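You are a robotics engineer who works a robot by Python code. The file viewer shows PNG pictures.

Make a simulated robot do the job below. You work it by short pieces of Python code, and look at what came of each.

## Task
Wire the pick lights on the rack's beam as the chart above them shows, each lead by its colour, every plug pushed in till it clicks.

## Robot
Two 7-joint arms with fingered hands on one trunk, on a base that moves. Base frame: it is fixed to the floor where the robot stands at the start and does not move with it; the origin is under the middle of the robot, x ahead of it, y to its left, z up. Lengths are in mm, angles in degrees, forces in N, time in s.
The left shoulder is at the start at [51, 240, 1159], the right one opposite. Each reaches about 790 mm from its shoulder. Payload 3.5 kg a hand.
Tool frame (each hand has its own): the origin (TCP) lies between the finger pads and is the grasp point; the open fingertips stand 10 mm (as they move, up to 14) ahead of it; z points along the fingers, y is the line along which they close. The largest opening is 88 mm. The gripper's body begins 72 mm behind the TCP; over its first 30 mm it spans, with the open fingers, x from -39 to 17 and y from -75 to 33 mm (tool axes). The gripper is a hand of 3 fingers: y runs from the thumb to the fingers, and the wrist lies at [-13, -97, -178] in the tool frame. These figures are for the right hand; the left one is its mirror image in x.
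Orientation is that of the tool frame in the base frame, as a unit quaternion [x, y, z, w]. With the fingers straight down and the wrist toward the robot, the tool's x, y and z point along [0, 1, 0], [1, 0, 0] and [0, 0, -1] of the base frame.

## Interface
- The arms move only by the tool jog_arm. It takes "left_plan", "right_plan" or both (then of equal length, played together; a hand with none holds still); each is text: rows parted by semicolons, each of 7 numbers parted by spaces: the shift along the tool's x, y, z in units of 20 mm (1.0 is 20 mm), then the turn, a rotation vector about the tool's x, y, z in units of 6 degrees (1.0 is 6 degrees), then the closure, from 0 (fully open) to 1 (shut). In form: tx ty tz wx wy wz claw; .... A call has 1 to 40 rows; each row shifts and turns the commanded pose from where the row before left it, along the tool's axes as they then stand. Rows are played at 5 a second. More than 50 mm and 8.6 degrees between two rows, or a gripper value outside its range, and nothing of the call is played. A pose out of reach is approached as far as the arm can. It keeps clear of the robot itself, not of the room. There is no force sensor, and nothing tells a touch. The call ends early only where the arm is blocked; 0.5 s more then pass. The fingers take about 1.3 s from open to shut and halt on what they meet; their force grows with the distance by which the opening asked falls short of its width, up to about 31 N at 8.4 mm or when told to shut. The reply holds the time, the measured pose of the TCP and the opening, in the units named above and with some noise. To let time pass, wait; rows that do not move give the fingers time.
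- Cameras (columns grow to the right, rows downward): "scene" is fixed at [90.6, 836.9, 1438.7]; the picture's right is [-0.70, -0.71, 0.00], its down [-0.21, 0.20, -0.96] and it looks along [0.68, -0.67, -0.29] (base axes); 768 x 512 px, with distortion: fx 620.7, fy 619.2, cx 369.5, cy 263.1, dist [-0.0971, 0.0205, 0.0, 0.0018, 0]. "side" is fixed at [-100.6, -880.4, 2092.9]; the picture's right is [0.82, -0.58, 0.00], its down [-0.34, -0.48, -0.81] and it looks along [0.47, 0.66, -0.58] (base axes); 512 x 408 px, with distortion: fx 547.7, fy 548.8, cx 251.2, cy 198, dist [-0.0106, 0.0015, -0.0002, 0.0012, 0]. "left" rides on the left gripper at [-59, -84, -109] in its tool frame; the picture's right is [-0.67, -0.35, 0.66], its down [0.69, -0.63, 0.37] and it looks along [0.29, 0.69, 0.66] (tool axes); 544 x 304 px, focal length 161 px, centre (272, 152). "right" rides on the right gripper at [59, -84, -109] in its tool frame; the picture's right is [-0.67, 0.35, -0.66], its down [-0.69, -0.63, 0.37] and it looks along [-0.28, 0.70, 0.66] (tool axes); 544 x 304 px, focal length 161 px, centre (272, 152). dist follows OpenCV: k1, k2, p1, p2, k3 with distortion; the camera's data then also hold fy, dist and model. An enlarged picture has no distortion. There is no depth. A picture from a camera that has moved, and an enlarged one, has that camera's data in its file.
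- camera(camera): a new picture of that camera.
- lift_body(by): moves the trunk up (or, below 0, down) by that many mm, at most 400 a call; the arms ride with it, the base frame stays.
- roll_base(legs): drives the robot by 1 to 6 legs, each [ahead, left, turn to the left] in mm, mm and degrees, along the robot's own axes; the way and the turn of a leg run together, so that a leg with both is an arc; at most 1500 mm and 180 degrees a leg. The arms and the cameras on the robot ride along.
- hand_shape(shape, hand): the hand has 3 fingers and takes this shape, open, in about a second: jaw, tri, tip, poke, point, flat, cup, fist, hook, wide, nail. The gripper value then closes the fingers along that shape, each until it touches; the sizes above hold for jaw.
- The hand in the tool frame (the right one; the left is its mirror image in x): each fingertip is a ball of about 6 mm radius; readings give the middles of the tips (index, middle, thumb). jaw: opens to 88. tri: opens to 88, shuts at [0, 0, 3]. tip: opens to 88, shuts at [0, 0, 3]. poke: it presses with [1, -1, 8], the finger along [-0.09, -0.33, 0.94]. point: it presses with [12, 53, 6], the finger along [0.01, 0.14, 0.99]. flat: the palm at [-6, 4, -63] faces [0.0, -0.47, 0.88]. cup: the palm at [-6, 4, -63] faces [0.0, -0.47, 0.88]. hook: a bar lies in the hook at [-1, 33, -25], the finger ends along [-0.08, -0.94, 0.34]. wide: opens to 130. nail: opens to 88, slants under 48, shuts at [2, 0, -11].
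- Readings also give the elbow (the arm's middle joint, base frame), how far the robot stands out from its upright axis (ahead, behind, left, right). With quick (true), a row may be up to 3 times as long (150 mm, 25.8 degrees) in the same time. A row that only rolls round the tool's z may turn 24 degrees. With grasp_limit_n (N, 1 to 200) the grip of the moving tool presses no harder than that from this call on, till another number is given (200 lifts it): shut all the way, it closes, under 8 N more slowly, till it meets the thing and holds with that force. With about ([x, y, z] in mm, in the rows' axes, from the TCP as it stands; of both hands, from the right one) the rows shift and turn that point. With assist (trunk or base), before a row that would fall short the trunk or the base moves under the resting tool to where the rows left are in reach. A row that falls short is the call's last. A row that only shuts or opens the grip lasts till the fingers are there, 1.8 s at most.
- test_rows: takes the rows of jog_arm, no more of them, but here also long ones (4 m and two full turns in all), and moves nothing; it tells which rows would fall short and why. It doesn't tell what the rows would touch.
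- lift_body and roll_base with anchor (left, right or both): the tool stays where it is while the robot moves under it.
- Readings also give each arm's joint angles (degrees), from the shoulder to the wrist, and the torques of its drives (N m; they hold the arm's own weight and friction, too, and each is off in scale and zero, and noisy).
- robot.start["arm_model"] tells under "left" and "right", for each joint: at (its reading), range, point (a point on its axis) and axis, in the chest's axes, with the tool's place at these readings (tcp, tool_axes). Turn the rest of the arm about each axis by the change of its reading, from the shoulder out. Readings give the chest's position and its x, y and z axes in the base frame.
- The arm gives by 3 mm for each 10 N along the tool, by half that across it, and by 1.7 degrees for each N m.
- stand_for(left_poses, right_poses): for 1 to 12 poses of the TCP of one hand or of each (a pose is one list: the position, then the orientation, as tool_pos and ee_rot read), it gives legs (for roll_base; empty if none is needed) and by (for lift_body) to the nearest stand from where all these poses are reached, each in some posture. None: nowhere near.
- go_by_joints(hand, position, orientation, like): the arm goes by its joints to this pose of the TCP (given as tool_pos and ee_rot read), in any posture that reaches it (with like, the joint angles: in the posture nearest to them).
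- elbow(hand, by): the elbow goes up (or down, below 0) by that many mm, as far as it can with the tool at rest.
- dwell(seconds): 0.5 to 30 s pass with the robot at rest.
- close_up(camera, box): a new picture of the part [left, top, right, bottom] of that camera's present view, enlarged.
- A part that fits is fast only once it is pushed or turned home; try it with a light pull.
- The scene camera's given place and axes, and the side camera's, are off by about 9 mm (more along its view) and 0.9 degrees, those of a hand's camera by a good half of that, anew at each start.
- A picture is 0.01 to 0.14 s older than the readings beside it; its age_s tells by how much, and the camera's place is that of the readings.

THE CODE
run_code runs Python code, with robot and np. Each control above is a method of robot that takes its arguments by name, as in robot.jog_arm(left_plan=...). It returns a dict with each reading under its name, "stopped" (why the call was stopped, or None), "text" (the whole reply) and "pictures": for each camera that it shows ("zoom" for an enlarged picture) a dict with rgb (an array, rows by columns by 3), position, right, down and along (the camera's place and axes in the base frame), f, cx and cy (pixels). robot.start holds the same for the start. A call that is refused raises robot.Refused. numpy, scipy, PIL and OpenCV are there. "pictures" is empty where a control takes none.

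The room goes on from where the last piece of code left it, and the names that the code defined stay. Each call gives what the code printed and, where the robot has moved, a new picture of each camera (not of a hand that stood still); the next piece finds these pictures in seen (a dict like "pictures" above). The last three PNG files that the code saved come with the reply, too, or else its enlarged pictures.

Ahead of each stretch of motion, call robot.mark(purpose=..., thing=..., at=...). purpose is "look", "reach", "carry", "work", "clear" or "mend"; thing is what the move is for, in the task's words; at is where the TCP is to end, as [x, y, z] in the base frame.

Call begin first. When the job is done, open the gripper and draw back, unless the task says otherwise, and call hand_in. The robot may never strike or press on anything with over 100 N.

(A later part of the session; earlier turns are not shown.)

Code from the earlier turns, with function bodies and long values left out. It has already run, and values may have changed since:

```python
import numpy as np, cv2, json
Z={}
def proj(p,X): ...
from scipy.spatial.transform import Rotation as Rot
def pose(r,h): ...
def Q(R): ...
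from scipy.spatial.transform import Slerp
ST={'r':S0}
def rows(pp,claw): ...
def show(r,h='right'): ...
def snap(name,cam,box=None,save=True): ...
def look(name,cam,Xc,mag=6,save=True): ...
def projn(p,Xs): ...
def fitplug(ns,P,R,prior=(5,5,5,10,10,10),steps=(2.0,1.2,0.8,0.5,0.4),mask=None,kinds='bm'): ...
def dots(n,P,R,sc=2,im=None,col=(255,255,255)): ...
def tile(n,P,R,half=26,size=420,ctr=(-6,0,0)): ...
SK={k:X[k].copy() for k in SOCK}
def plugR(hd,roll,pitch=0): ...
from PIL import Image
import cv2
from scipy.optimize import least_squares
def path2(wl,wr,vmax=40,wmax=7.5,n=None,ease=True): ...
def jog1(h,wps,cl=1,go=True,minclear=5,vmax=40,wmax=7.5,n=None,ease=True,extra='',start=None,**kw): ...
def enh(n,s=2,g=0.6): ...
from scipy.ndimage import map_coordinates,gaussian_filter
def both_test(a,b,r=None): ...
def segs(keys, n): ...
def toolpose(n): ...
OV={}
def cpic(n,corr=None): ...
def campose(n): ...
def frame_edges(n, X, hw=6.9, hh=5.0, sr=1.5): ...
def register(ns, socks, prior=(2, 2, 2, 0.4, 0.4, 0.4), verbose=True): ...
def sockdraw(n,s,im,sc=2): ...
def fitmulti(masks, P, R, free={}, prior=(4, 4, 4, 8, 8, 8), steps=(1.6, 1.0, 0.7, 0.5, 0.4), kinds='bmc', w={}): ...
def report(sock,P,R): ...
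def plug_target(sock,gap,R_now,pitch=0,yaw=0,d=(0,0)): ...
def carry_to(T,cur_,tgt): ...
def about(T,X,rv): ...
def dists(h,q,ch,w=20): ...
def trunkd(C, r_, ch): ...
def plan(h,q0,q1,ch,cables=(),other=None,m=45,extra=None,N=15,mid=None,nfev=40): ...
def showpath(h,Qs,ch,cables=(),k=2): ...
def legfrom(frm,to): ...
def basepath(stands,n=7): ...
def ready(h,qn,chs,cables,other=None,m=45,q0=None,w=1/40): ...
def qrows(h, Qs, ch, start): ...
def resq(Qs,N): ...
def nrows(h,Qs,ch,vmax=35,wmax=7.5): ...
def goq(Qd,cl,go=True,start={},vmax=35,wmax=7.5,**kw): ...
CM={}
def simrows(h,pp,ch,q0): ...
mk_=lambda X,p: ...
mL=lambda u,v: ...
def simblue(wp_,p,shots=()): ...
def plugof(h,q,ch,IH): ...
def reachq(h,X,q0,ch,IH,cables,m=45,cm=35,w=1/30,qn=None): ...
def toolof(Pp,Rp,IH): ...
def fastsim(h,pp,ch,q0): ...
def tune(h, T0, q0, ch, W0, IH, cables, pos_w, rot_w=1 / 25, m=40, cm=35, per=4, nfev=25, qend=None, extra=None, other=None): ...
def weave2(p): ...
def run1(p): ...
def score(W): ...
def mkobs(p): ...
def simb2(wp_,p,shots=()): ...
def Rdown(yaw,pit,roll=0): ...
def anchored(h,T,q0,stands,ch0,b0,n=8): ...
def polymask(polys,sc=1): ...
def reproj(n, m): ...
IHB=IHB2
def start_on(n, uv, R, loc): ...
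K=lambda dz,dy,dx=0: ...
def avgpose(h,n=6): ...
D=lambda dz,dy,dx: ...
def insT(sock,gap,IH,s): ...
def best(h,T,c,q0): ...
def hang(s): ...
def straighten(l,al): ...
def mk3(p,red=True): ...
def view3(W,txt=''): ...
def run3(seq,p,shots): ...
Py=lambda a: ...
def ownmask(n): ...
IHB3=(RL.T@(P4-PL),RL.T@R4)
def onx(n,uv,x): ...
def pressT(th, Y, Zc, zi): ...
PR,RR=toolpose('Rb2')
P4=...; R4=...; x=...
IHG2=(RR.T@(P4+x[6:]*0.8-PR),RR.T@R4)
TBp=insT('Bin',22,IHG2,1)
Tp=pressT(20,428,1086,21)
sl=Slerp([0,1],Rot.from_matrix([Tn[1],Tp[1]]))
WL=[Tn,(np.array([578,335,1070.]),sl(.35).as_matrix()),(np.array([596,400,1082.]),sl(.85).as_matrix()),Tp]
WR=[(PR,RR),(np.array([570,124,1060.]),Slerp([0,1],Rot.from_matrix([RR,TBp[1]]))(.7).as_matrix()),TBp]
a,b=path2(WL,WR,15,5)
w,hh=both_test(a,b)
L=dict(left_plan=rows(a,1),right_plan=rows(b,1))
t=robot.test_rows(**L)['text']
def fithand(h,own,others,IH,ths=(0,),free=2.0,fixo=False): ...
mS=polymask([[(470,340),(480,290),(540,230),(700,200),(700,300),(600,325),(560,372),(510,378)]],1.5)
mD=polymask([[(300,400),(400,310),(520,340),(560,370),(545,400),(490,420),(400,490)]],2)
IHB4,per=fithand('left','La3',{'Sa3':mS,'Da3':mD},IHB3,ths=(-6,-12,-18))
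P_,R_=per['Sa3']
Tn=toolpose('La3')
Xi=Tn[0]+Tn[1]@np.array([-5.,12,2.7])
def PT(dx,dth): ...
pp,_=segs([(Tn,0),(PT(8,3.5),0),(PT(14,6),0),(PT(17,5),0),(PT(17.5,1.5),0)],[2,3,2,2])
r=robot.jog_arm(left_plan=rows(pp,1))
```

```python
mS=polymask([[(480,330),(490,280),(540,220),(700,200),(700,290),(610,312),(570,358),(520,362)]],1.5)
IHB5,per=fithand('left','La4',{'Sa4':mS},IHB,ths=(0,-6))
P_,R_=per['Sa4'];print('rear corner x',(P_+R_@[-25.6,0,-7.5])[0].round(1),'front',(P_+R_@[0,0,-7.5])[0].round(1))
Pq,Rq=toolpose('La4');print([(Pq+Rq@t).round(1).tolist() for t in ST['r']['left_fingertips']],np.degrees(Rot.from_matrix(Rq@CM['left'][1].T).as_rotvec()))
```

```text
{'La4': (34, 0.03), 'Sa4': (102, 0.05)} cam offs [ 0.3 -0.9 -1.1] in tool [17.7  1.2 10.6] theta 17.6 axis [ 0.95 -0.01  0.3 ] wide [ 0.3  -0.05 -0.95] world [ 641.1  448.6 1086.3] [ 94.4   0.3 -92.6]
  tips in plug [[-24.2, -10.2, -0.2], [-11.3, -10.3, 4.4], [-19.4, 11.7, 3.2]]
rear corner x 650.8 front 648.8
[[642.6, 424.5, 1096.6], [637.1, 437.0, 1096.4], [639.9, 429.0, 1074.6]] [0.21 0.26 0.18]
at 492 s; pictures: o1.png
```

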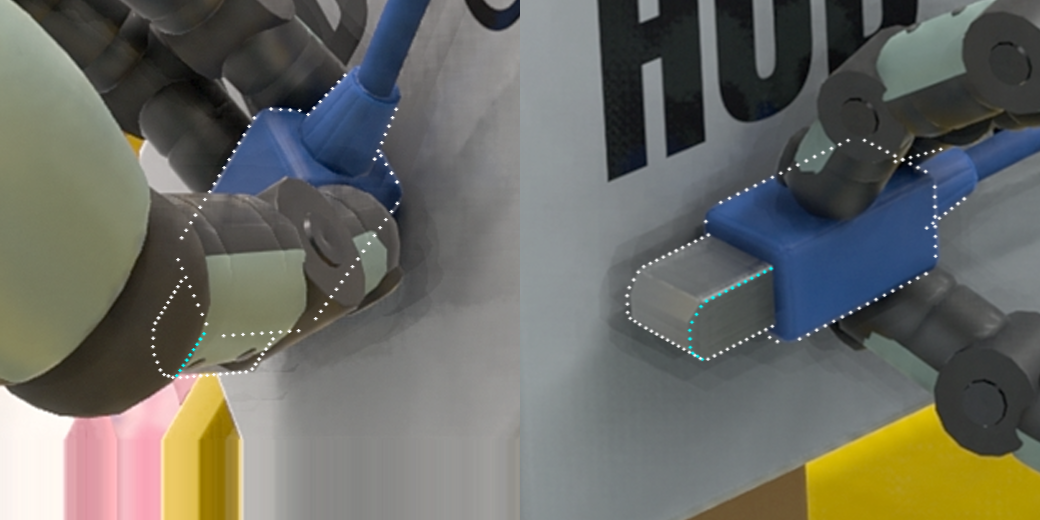

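```python
IHB=IHB5;TAp=insT('Ain',22,IHB,-1);C0=CM['left'];sl=Slerp([0,1],Rot.from_matrix([C0[1],TAp[1]]))
WL=[(C0[0]+[-12,-3,0],C0[1]),(np.array([600,395,1081.]),sl(.2).as_matrix()),(np.array([582,330,1070.]),sl(.7).as_matrix()),TAp]
robot.mark(purpose='carry',thing="blue lead's plug to A IN",at=[float(v) for v in insT('Ain',-12.4,IHB,-1)[0]])
robot.jog_arm(left_plan='0 0 0 0 0 0 1',grasp_limit_n=18)
r=jog1('left',WL,cl=1,vmax=16,wmax=5,minclear=15,start=C0);CM['left']=TAp
def shots(k,sock,own,others=()):
    oth='right' if own=='left' else 'left';X=SK[sock]-[18,0,0]
    look('H'+k,own,pose(ST['r'],own)[0]+[8,0,-3],4,save=False);look('O'+k,oth,X,6,save=False);look('S'+k,'scene',X,6,save=False);look('D'+k,'side',X,6,save=False)
shots('a5','Ain','left');shots('g5','Bin','right')
Image.fromarray(np.vstack([np.hstack([enh('Ha5',1.5),enh('Oa5',1.5)]),np.hstack([enh('Hg5',1.5),enh('Og5',1.5)])])).save('o1.png')
Image.fromarray(np.hstack([enh('Da5',2)[200:620,250:800],enh('Dg5',2)[200:620,250:800]])).save('o2.png');Image.fromarray(np.hstack([enh('Sa5',1),enh('Sg5',1)])).save('o3.png')
```

```text
22 rows; room (34, 5, 'frame', 10) margin 17 q [ 57.  65. -73.  97.  29.  74.   6.]
t 497.0 stopped None | left [ 595.6  293.8 1064. ] open 11.9 q [55.1, 65.9, -70.9, 98.2, 28.4, 72.4, 7.1] elbow [347.0, 641.0, 1095.3] clear (42, 14, 'lights')
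   err [ 1.05  1.57 -1.06] [0.27 0.39 0.08] [[-5.7, 11.2, 2.5], [10.3, 12.0, 2.3], [-1.1, -8.5, 2.3]]
at 497 s; pictures: scene, left, side, o1.png, o2.png, o3.png
```

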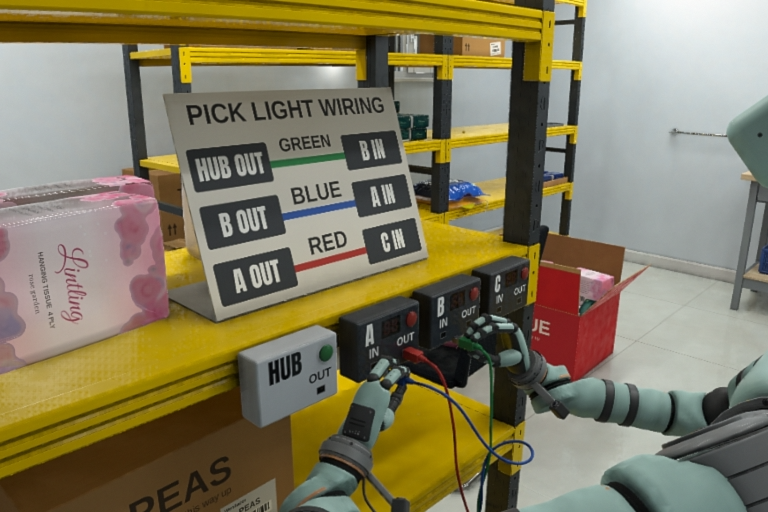

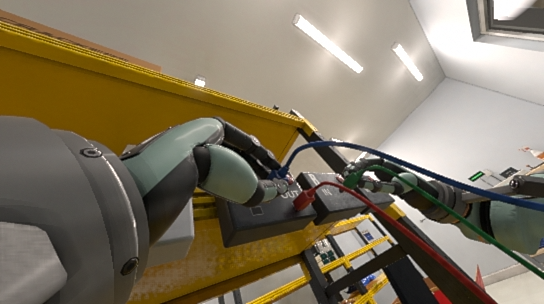

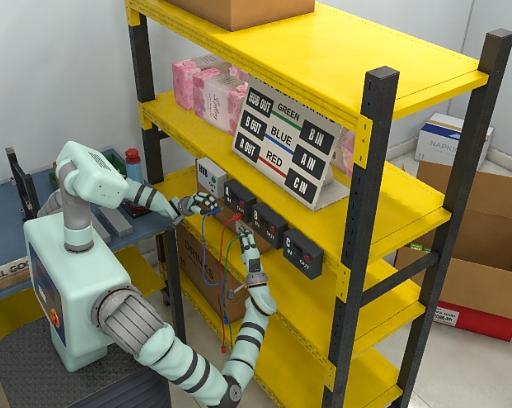

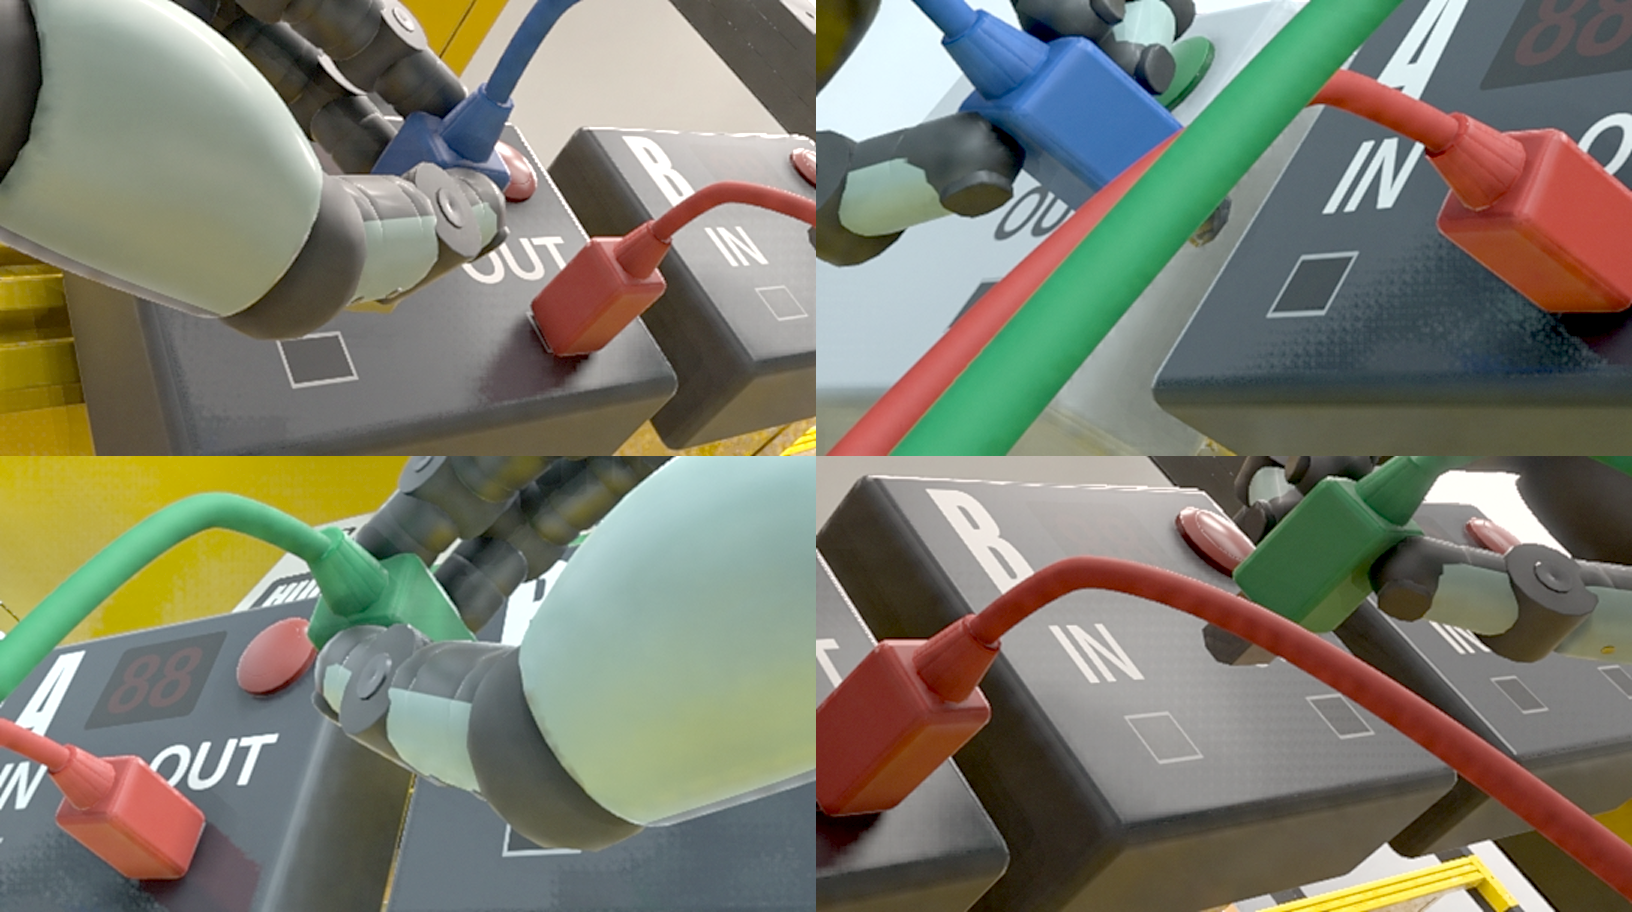

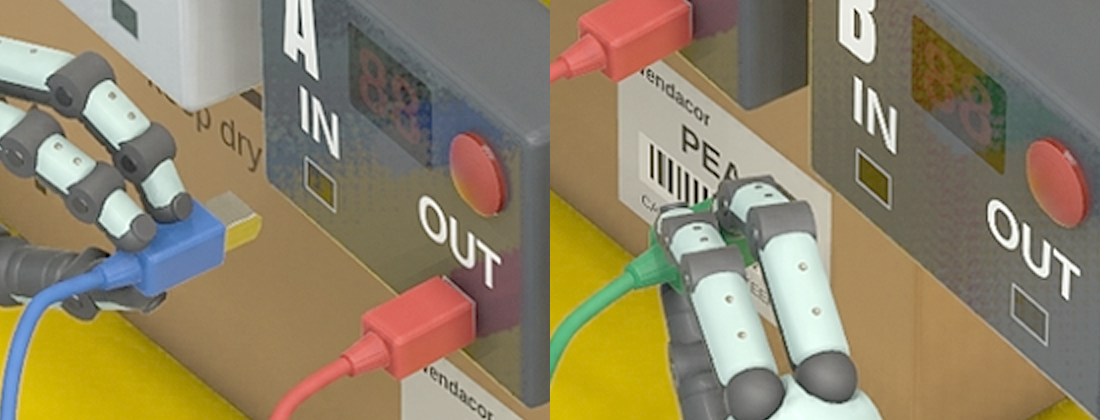

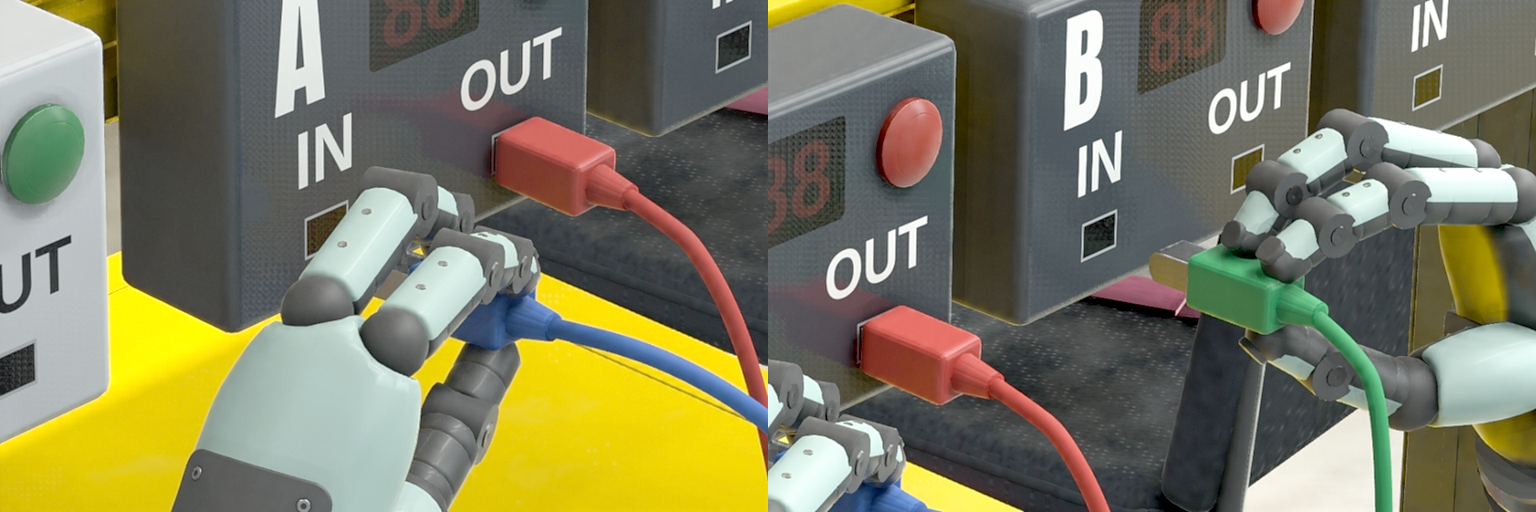

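```python
look('Oa5h','right',SK['hub'],6,save=False);look('Sa5h','scene',SK['hub'],6,save=False);look('Da5c','side',SK['Cin'],6,save=False)
register(['Ha5','Og5'],[('Ha5','Ain'),('Og5','Bin'),('Og5','Cin')])
register(['Oa5','Hg5'],[('Oa5','Ain')])
register(['Da5','Dg5','Da5c'],[('Da5','Ain'),('Dg5','Bin'),('Da5c','Cin')],prior=(3,3,3,.2,.2,.2))
register(['Sg5','Sa5','Sa5h'],[('Sg5','Bin'),('Sa5h','hub'),('Sg5','Cin')],prior=(3,3,3,.2,.2,.2))
def colmask(n,cols,grow=3):
    # hides pixels of other leads' colours
    im=Z[n]['rgb'].astype(float)+4;R_,G_,B_=im.transpose(2,0,1);m=np.zeros(R_.shape,bool)
    if 'R' in cols:m|=(R_>1.7*G_)&(R_>1.7*B_)
    if 'G' in cols:m|=(G_>1.7*R_)&(G_>1.15*B_)
    if 'B' in cols:m|=(B_>1.7*R_)&(B_>1.3*G_)
    m=cv2.dilate(cv2.morphologyEx(m.astype(np.uint8),cv2.MORPH_OPEN,np.ones((3,3),np.uint8)),np.ones((2*grow+1,)*2,np.uint8));H,W=m.shape
    return lambda u,v:bool(m[int(np.clip(v,0,H-1)),int(np.clip(u,0,W-1))])
def anym(*ms): return lambda u,v:any(m(u,v) for m in ms)
def tipmask(n,h,P,R,rad=6.5,idx=(0,1,2)):
    p=cpic(n);T=[P+R@np.array(ST['r'][h+'_fingertips'][i]) for i in idx];uv,z=projn(p,np.array(T));rr=rad*p['f']/z
    return lambda u,v:bool((np.hypot(uv[:,0]-u,uv[:,1]-v)<rr).any())
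PL,RL=toolpose('Ha5');P0,R0=PL+RL@IHB[0],RL@IHB[1]
ms={'Oa5':anym(colmask('Oa5','RG'),tipmask('Oa5','left',PL,RL,5,(2,))),'Da5':tipmask('Da5','left',PL,RL,7,(0,1)),'Ha5':ownmask('Ha5')}
(PA,RA),per,info,x=fitmulti(ms,P0,R0,prior=(3,3,3,6,6,6),kinds='bmck',steps=(2.2,1.5,1,.7,.5,.4));print(info,x);report('Ain',PA,RA)
IHa=(RL.T@(PA-PL),RL.T@RA);print('in tool',IHa[0],IHa[1][:,0])
Image.fromarray(np.hstack([tile(n,*per[n],36,520,ctr=(3,0,0)) for n in ('Oa5','Da5','Ha5')])).save('o1.png')
PR,RR=toolpose('Hg5');P0,R0=PR+RR@IHG2[0],RR@IHG2[1]
ms={'Og5':anym(colmask('Og5','RB'),tipmask('Og5','right',PR,RR,5,(2,))),'Sg5':tipmask('Sg5','right',PR,RR,7,(0,1)),'Hg5':ownmask('Hg5')}
(PG,RG),per,info,x=fitmulti(ms,P0,R0,free={'Hg5':1.5},prior=(3,3,3,6,6,6),kinds='bmck',steps=(2.2,1.5,1,.7,.5,.4));print(info,x);report('Bin',PG,RG)
IHg=(RR.T@(PG-PR),RR.T@RG);print('in tool',IHg[0],IHg[1][:,0])
Image.fromarray(np.hstack([tile(n,*per[n],36,520,ctr=(3,0,0)) for n in ('Og5','Sg5','Hg5')])).save('o2.png')
```

```text
reg Ha5 [0.09, 0.46, -2.84, -0.08, -0.35, 0.14] 78 rms 0.47
reg Oa5 [-0.82, -0.72, -0.98, -0.1, -0.12, -0.03] 26 rms 0.19
reg Da5 [0.43, -1.0, 0.66, -0.01, -0.0, 0.05] 78 rms 0.41
reg Sg5 [2.05, 0.47, 0.83, -0.04, 0.16, -0.05] 78 rms 0.44
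{'Oa5': (57, 0.1), 'Da5': (102, 0.13), 'Ha5': (32, 0.13)} [ 0.03  1.3   0.58  4.47 -5.03  1.98]
nose-socket [-20.74, 3.21, -1.81] yaw 5.1  nose-up -2.1  roll -85.2
in tool [17.88 -0.13 10.13] [ 0.98 -0.04  0.22]
{'Og5': (60, 0.1), 'Sg5': (101, 0.11), 'Hg5': (35, 0.1)} [-0.38  2.5  -1.52 -1.45 -0.33  0.17  1.56 -3.65 -3.08]
nose-socket [-21.63, 1.33, 0.85] yaw -0.3  nose-up 0.1  roll 88.7
in tool [-17.02   2.88  10.17] [-0.95  0.06  0.3 ]
at 497 s; pictures: o1.png, o2.png
```

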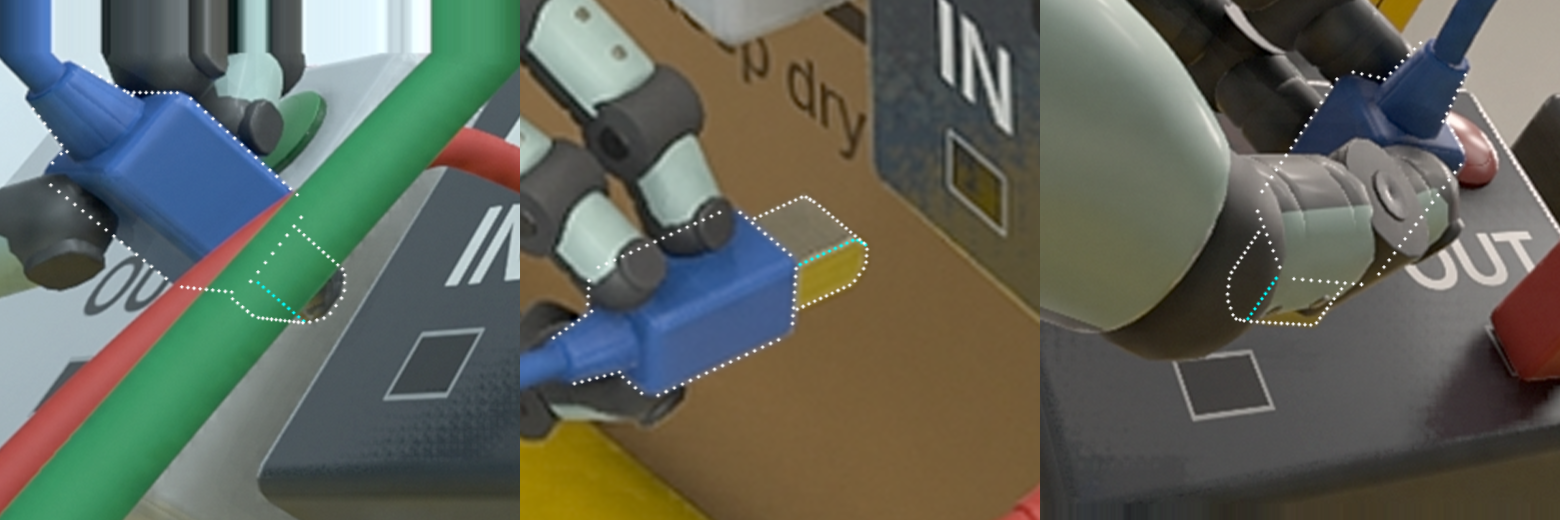

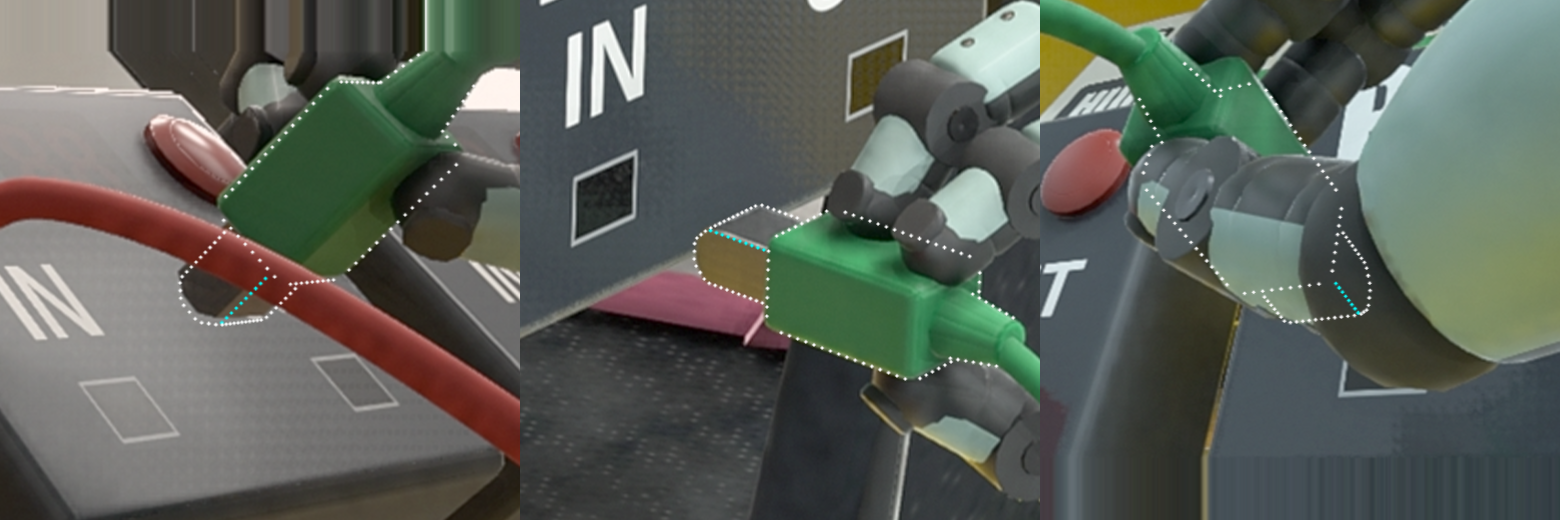

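```python
TLn=carry_to(CM['left'],(PA,RA),plug_target('Ain',4,RA));TRn=carry_to(CM['right'],(PG,RG),plug_target('Bin',4,RG))
a,b=path2([CM['left'],TLn],[CM['right'],TRn],6,2.5);print(len(a));both_test(a,b)
robot.mark(purpose='carry',thing="blue plug to A IN, green plug to B IN",at=[float(v) for v in TLn[0]+[16.4,0,0]])
r=robot.jog_arm(left_plan=rows(a,1),right_plan=rows(b,1));show(r,'left');show(r,'right');CM['left']=TLn;CM['right']=TRn;print(TLn[0],TRn[0],r['left_fingertips'],r['right_fingertips'])
def shots2(k):
    for h,c in (('left','L'),('right','R')):
        snap(c+k,h,save=False);look(c+k+'own',h,pose(ST['r'],h)[0]+[8,0,-3],4,save=False)
        for s in ('hub','Ain','Bin','Bout','Cin'):look(c+k+s,h,SK[s]-[12 if s in('Ain','Bin') else 0,0,0],6,save=False)
    for s in ('Ain','Bin'):look('S'+k+s,'scene',SK[s]-[14,0,0],6,save=False);look('D'+k+s,'side',SK[s]-[14,0,0],6,save=False)
shots2('6')
Image.fromarray(np.vstack([np.hstack([enh('L6own',1.5),enh('R6Ain',1.5)]),np.hstack([enh('R6own',1.5),enh('L6Bin',1.5)])])).save('o1.png')
Image.fromarray(np.hstack([enh('D6Ain',2)[200:620,250:800],enh('S6Bin',1.5)[174:594,300:900]])).save('o2.png')
Image.fromarray(np.vstack([np.hstack([enh(c+'6'+s,.7) for s in ('hub','Ain','Bin','Bout','Cin')]) for c in 'LR'])).save('o3.png')
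```

```text
6
5 rows; room (21, 14, 'lights', 'L', 5) hand-hand 226 margin 47 qL [ 57.  58. -71.  85.  20.  84.  10.] qR [ 34.  27. -30.  89.  -9.  54.  41.]
t 499.3 stopped None | left [ 611.5  292.8 1063.8] open 11.6 q [56.8, 59.3, -70.6, 87.1, 20.3, 83.3, 10.2] elbow [369.4, 617.1, 1079.5] clear (21, 14, 'lights')
t 499.3 stopped None | right [ 612.6  135.2 1063.9] open 13.5 q [33.2, 27.1, -29.6, 89.9, -8.9, 52.5, 40.5] elbow [321.7, -177.9, 927.6] clear (26, 19, 'lights')
[ 611.58  292.12 1065.18] [ 613.12  133.38 1065.36] [[-5.7, 11.2, 2.5], [9.5, 12.6, 3.3], [-1.1, -8.5, 2.3]] [[4.7, 12.2, 3.0], [-8.5, 14.3, 2.7], [1.2, -9.1, 0.5]]
at 499 s; pictures: scene, right, left, side, o1.png, o2.png, o3.png
```

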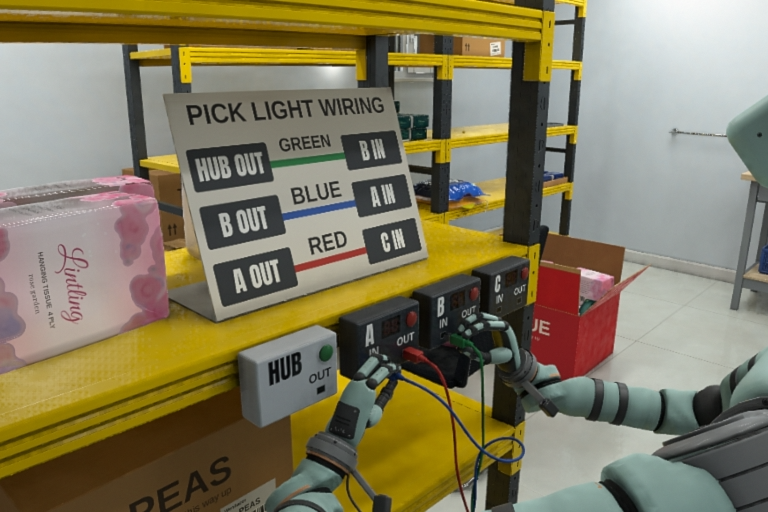

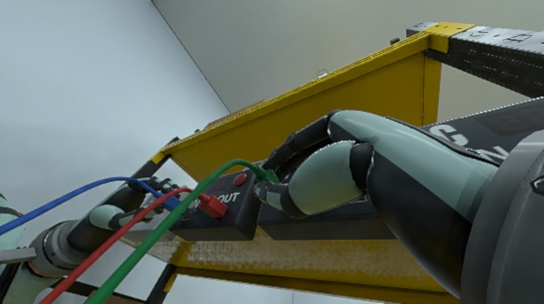

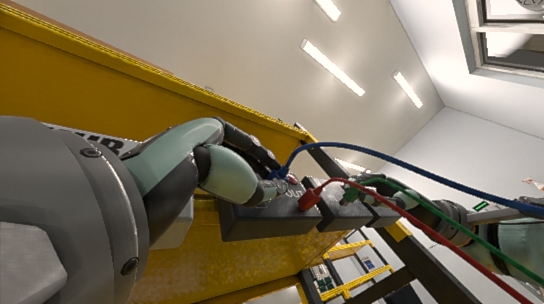

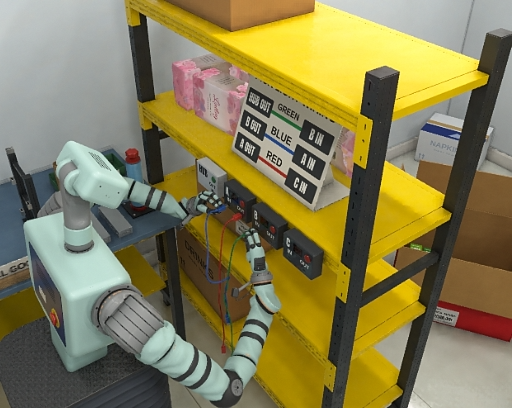

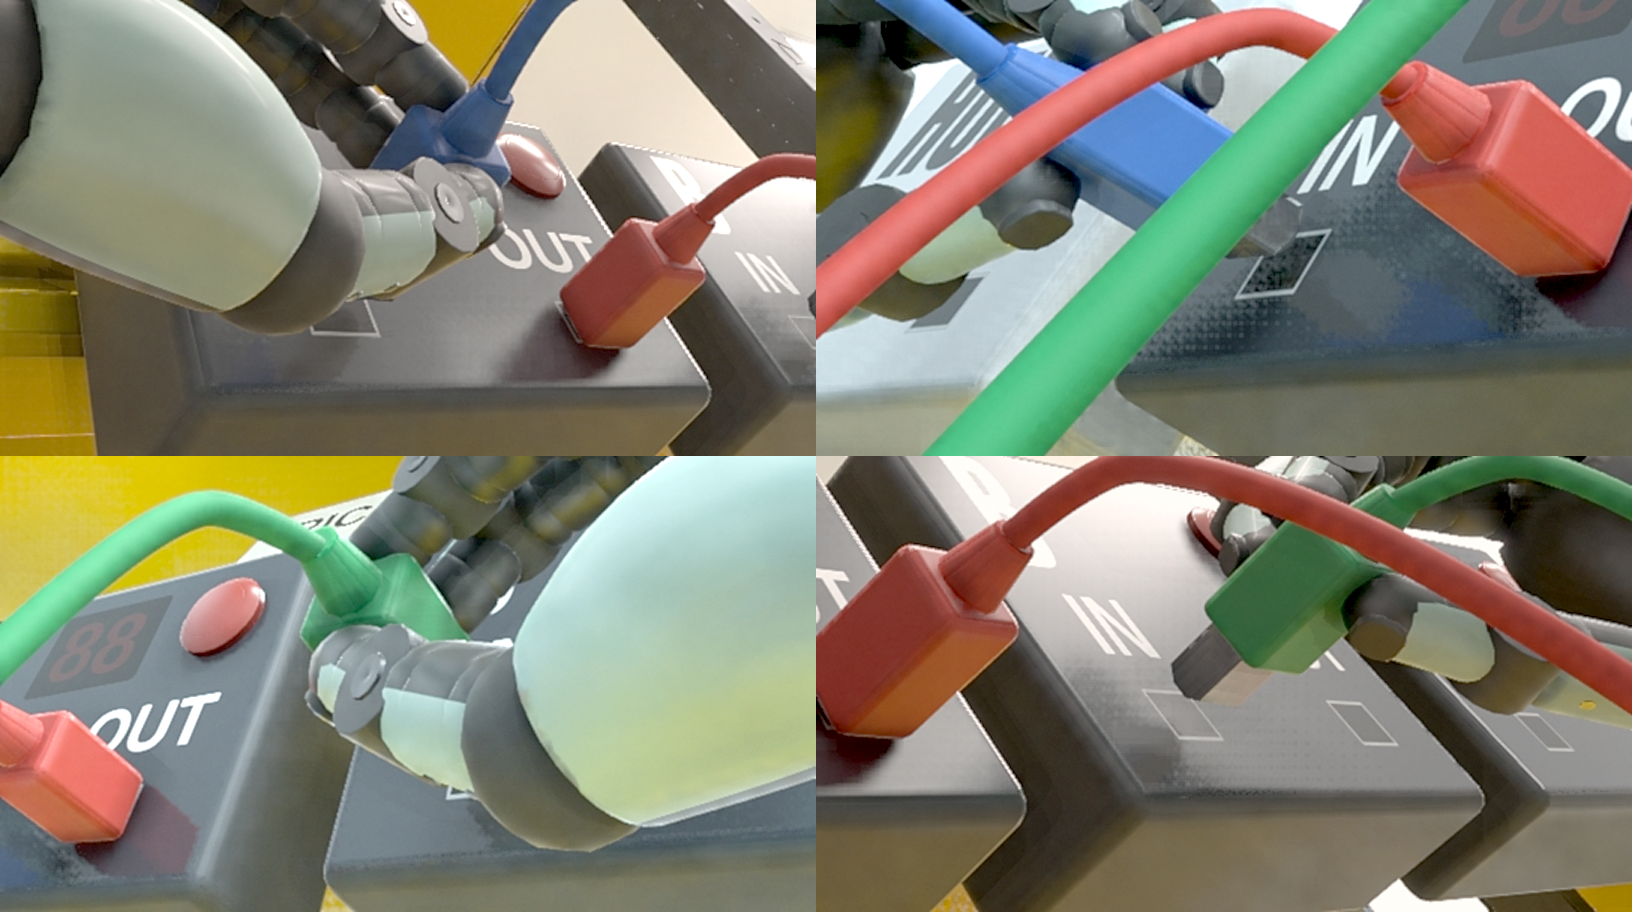

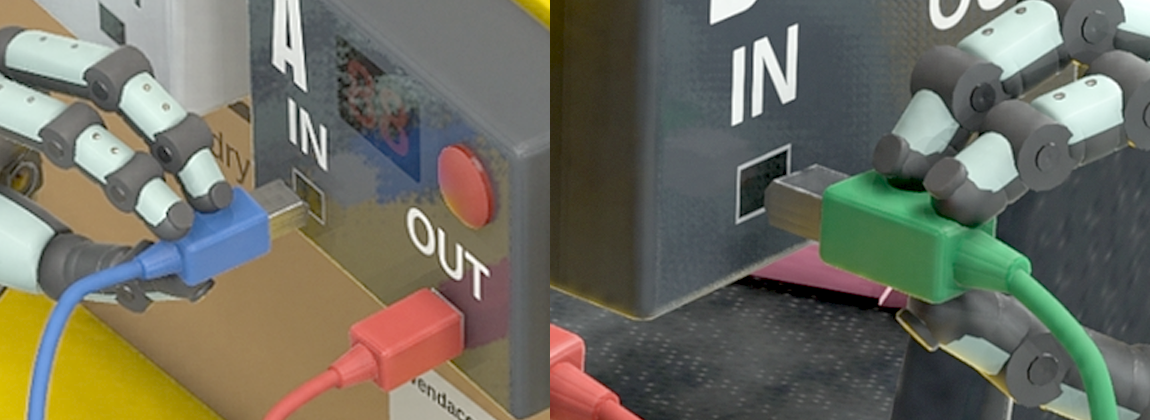

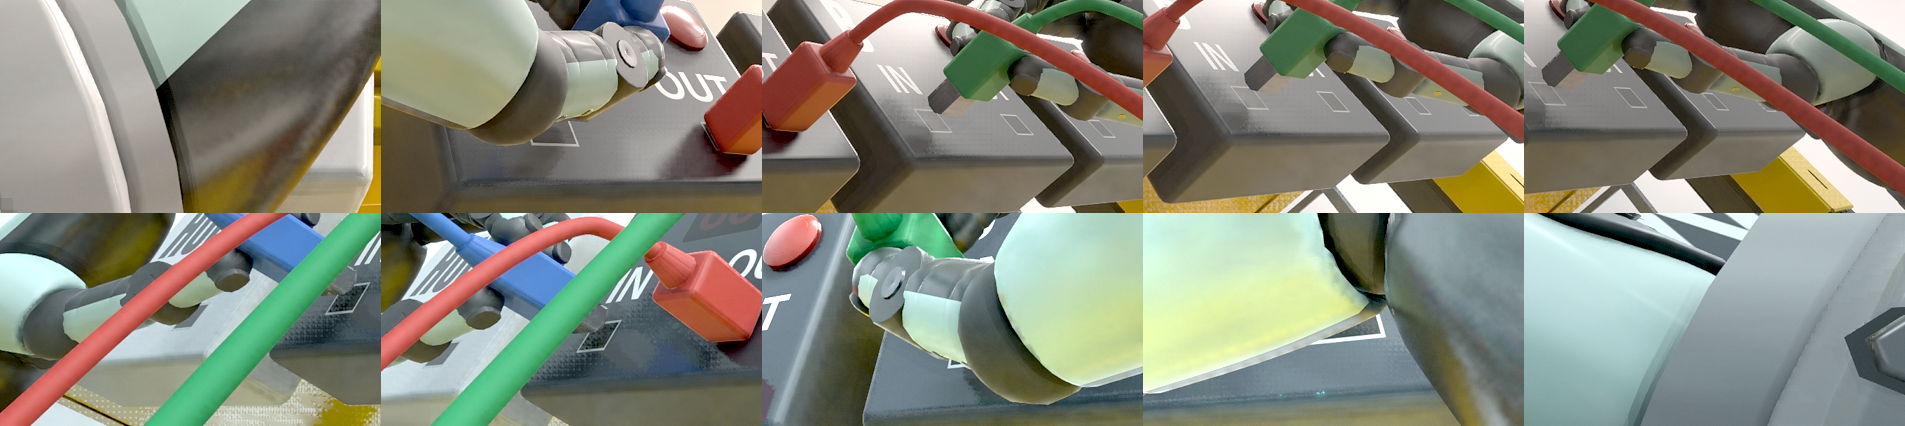

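```python
def silmask(n,P,R,grow=1.0):
    p=cpic(n);hs=[]
    for lo,hi in (((-25.6,-6.9,-7.5),(0,6.9,7.5)),((0,-4,-5.75),(13.5,4,5.75))):
        V=np.array([[x,y,z] for x in (lo[0]-grow,hi[0]+grow) for y in (lo[1]-grow,hi[1]+grow) for z in (lo[2]-grow,hi[2]+grow)]);uv,_=projn(p,P+V@R.T);hs.append(cv2.convexHull(uv.astype(np.float32))[:,0])
    return polymask(hs)
def register2(ns,socks,v0=np.zeros(6),prior=(1.5,1.5,1.5,.3,.3,.3),it=3):
    for n in ns:OV.pop(n,None)
    P0,R0=campose(ns[0])
    def setv(v):
        for n in ns:OV[n]=(P0+v[:3],Rot.from_rotvec(v[3:],degrees=True).as_matrix()@R0)
    v=np.array(v0,float)
    for k in range(it):
        setv(v);E=[(n,)+e for n,s,m in socks for e in frame_edges(n,SK[s]) if m is None or not m(*e[2])]
        def f2(v):
            setv(v);e=[];pc={n:cpic(n) for n in ns}
            for n,X,tt,uv in E:
                p=pc[n];a=np.array(proj(p,X));t=np.array(proj(p,X+tt))-a;t/=np.linalg.norm(t);w=uv-a;e.append((t[0]*w[1]-t[1]*w[0])*((X-p['position'])@p['along'])/p['f']/0.2)
            return np.array(e+list((v-v0)/prior))
        s=least_squares(f2,v,loss='cauchy');v=s.x
    setv(v);print('reg',ns[0],v.round(2).tolist(),len(E),'med',np.median(np.abs(s.fun[:-6])).round(2)*0.2);return v
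def shiftfit(n,s,m=None,rng=4):
    # coarse: slide the picture of the frame over the image
    p=cpic(n);g=Z[n]['rgb'].astype(np.float32).mean(2);px=p['f']/((SK[s]-p['position'])@p['along']);b=cv2.GaussianBlur(g,(0,0),max(.6,.15*px))-cv2.GaussianBlur(g,(0,0),max(1.6,.6*px))
    ey=plugR(0.24,0)[:,1];X=[SK[s]+ey*a*6.9+[0,0,t*5.] for a in (-1,1) for t in np.linspace(-1,1,12)]+[SK[s]+ey*t*6.9+[0,0,a*5.] for a in (-1,1) for t in np.linspace(-1,1,16)]
    uv,_=projn(p,np.array(X));uv=np.array([u for u in uv if m is None or not m(*u)]);d=np.arange(-rng*px,rng*px,.4);DX,DY=np.meshgrid(d,d)
    S=np.minimum(map_coordinates(b,[uv[:,1,None,None]+DY,uv[:,0,None,None]+DX],order=1,mode='nearest'),np.percentile(b,99.)).mean(0);j,i=np.unravel_index(S.argmax(),S.shape)
    return -(DX[j,i]*p['right']+DY[j,i]*p['down'])/px
PL,RL=toolpose('L6own');PR,RR=toolpose('R6own');PA0,RA0=PL+RL@IHa[0],RL@IHa[1];PG0,RG0=PR+RR@IHg[0],RR@IHg[1]
for n in ('D6Ain','D6Bin'):OV[n]=OV['Da5']
for n in ('S6Ain','S6Bin'):OV[n]=OV['Sg5']
LN=['L6own','L6Ain','L6Bin','L6Bout'];RN=['R6own','R6Ain','R6Bout']
for n in LN+RN:OV.pop(n,None)
d=shiftfit('L6Bin','Bout');print(d,shiftfit('L6Bin','Bin',silmask('L6Bin',PG0,RG0)),shiftfit('L6own','Ain',ownmask('L6own')));vL=register2(LN,[('L6Bin','Bin',silmask('L6Bin',PG0,RG0,1.5)),('L6Bin','Bout',None),('L6own','Ain',ownmask('L6own')),('L6Bout','Cin',None)],v0=np.r_[d,0,0,0])
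d=shiftfit('R6Ain','Ain',silmask('R6Ain',PA0,RA0));print(d);vR=register2(RN,[('R6Ain','Ain',silmask('R6Ain',PA0,RA0,1.5))],v0=np.r_[d,0,0,0])
ms={'R6Ain':anym(colmask('R6Ain','RG'),tipmask('R6Ain','left',PL,RL,5,(2,))),'D6Ain':tipmask('D6Ain','left',PL,RL,7,(0,1)),'L6own':ownmask('L6own')}
(PA,RA),per,info,x=fitmulti(ms,PA0,RA0,prior=(3,3,3,3,3,3),kinds='bmck',steps=(2.2,1.5,1,.7,.5,.4));print(info,x);report('Ain',PA,RA)
def tiles(per,sock,ns,half=26,size=520,ctr=(4,0,0)):
    o=[]
    for n in ns:
        P,R=per[n];p=cpic(n);uv,z=projn(p,P+R@np.array(ctr,float));sc=size/(2*half*p['f']/z[0]);im=sockdraw(n,sock,dots(n,P,R,sc),sc);o.append(cv2.getRectSubPix(im,(size,size),(float(uv[0,0]*sc),float(uv[0,1]*sc))))
    return np.hstack(o)
Image.fromarray(tiles(per,'Ain',list(ms))).save('o1.png')
ms={'L6Bin':anym(colmask('L6Bin','RB'),tipmask('L6Bin','right',PR,RR,5,(2,))),'S6Bin':tipmask('S6Bin','right',PR,RR,7,(0,1)),'R6own':ownmask('R6own')}
(PG,RG),per,info,x=fitmulti(ms,PG0,RG0,free={'R6own':2},prior=(3,3,3,3,3,3),kinds='bmck',steps=(2.2,1.5,1,.7,.5,.4));print(info,x);report('Bin',PG,RG)
Image.fromarray(tiles(per,'Bin',list(ms))).save('o2.png')
```

```text
[ 1.79 -0.5  -1.36] [ 1.94 -0.4  -1.37] [ 2.01 -0.61 -1.56]
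reg L6own [2.65, -0.65, -1.95, -0.04, -0.23, -0.06] 70 med 0.042
[ 0.65  0.42 -0.69]
reg R6own [0.43, -0.05, -0.91, -0.03, -0.07, -0.02] 17 med 0.042
{'R6Ain': (56, 0.06), 'D6Ain': (102, 0.13), 'L6own': (33, 0.11)} [ 1.46 -0.8  -1.37  1.85  1.4  -2.23]
nose-socket [-4.0, -1.4, 1.72] yaw -1.1  nose-up 2.5  roll -87.9
{'L6Bin': (93, 0.07), 'S6Bin': (104, 0.12), 'R6own': (37, 0.06)} [-0.24  0.17 -0.23  2.35  0.6   0.2  -0.49 -1.59 -1.11]
nose-socket [-5.05, 0.92, 0.58] yaw 0.3  nose-up 0.3  roll 92.4
at 499 s; pictures: o1.png, o2.png
```

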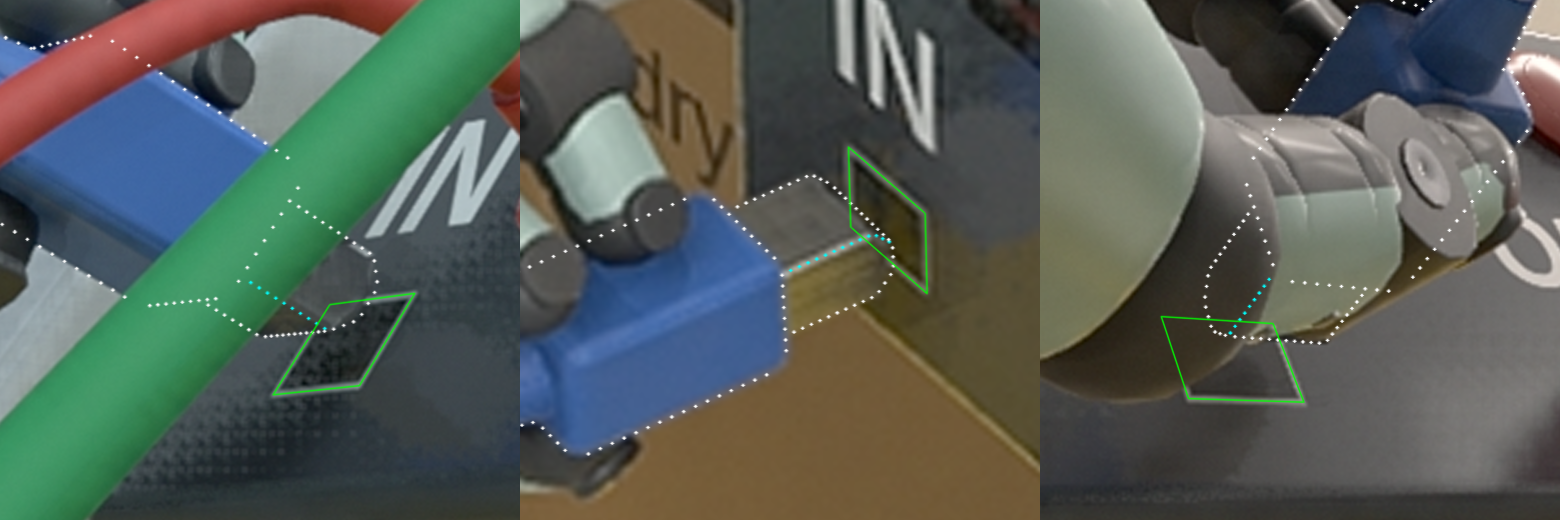

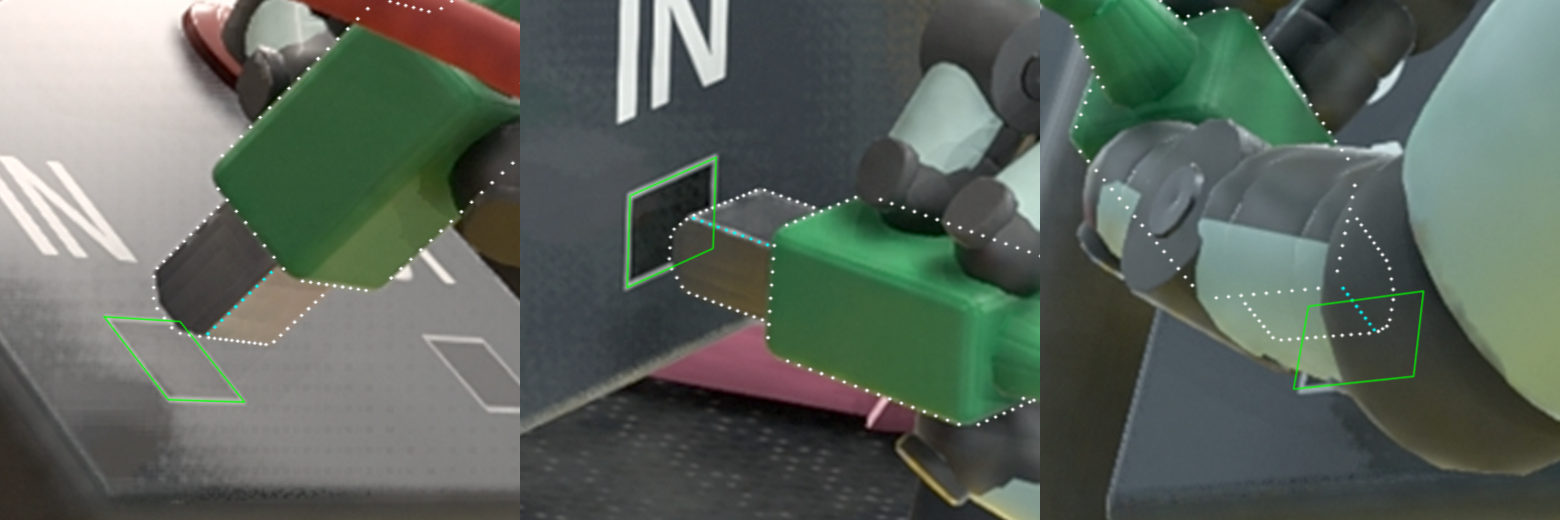

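```python
def inpath(h,cur,sock,gaps):
    return [CM[h]]+[carry_to(CM[h],cur,plug_target(sock,g,cur[1])) for g in gaps]
gaps=[3,1.5,-0.5,-3,-5.5];a=inpath('left',(PA,RA),'Ain',gaps);b=inpath('right',(PG,RG),'Bin',gaps)
robot.mark(purpose='work',thing="push the blue plug into A IN and the green plug into B IN",at=[float(v) for v in a[-1][0]+[7,0,0]])
r=robot.jog_arm(left_plan=rows(a,1),right_plan=rows(b,1),grasp_limit_n=18);show(r,'left');show(r,'right');CM['left']=a[-1];CM['right']=b[-1];print(a[-1][0],b[-1][0],r['left_fingertips'],r['right_fingertips'])
IHa=(RL.T@(PA-vL[:3]*0-PL),RL.T@RA);IHg=(RR.T@(PG-PR),RR.T@RG)
def shots3(k):
    for h,c,o in (('left','L','Bin'),('right','R','Ain')):
        look(c+k+'own',h,pose(ST['r'],h)[0]+[8,0,-3],4,save=False);look(c+k+o,h,SK[o]-[12,0,0],6,save=False)
    look('S'+k+'Bin','scene',SK['Bin']-[14,0,0],6,save=False);look('D'+k+'Ain','side',SK['Ain']-[14,0,0],6,save=False);OV['S'+k+'Bin']=OV['Sg5'];OV['D'+k+'Ain']=OV['Da5']
    Image.fromarray(np.vstack([np.hstack([enh('L'+k+'own',1.5),enh('R'+k+'Ain',1.5)]),np.hstack([enh('R'+k+'own',1.5),enh('L'+k+'Bin',1.5)])])).save('o3.png')
def depthfit(n,sock,h,own,IH,m,guess=None):
    Pq,Rq=toolpose(own);P0,R0=(Pq+Rq@IH[0],Rq@IH[1]) if guess is None else guess
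    hid=lambda X,p:X[0]>SK[sock][0]-1.0 or m(*proj(p,X))
    P_,R_,info,_=fitplug([n],P0,R0,prior=(4,.6,1.5,3,2,3),mask=hid,kinds='bmck',steps=(3,2,1.2,.8,.5,.4));print(n,info,end=' ');report(sock,P_,R_);return P_,R_
shots3('7')
PL,RL=toolpose('L7own');PR,RR=toolpose('R7own')
A7=depthfit('D7Ain','Ain','left','L7own',IHa,tipmask('D7Ain','left',PL,RL,7,(0,1)));G7=depthfit('S7Bin','Bin','right','R7own',IHg,tipmask('S7Bin','right',PR,RR,7,(0,1)))
Image.fromarray(np.hstack([tiles({'D7Ain':A7},'Ain',['D7Ain'],30,640,(-4,0,0)),tiles({'S7Bin':G7},'Bin',['S7Bin'],30,640,(-4,0,0))])).save('o1.png')
```

```text
t 500.8 stopped None | left [ 618.5  293.6 1065.7] open 11.7 q [57.5, 58.1, -71.9, 85.4, 23.1, 84.4, 10.3] elbow [371.4, 609.7, 1074.8] clear (17, 19, 'lights')
t 500.8 stopped None | right [ 619.4  133.9 1064. ] open 11.7 q [35.2, 28.7, -30.3, 88.5, -9.1, 51.7, 42.2] elbow [330.4, -182.3, 937.3] clear (17, 19, 'lights')
[ 620.88  292.82 1064.79] [ 623.64  132.65 1065.17] [[-5.7, 11.2, 2.5], [9.1, 12.7, 3.0], [-1.1, -8.5, 2.3]] [[4.7, 12.2, 3.0], [-9.0, 12.1, 3.9], [4.3, -8.7, 1.1]]
D7Ain {'D7Ain': (73, 0.1)} nose-socket [2.97, -0.35, -0.0] yaw -0.1  nose-up -3.1  roll -86.9
S7Bin {'S7Bin': (95, 0.07)} nose-socket [-0.69, 2.51, -2.82] yaw -0.1  nose-up -10.4  roll 93.1
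at 502 s; pictures: scene, right, left, side, o3.png, o1.png
```

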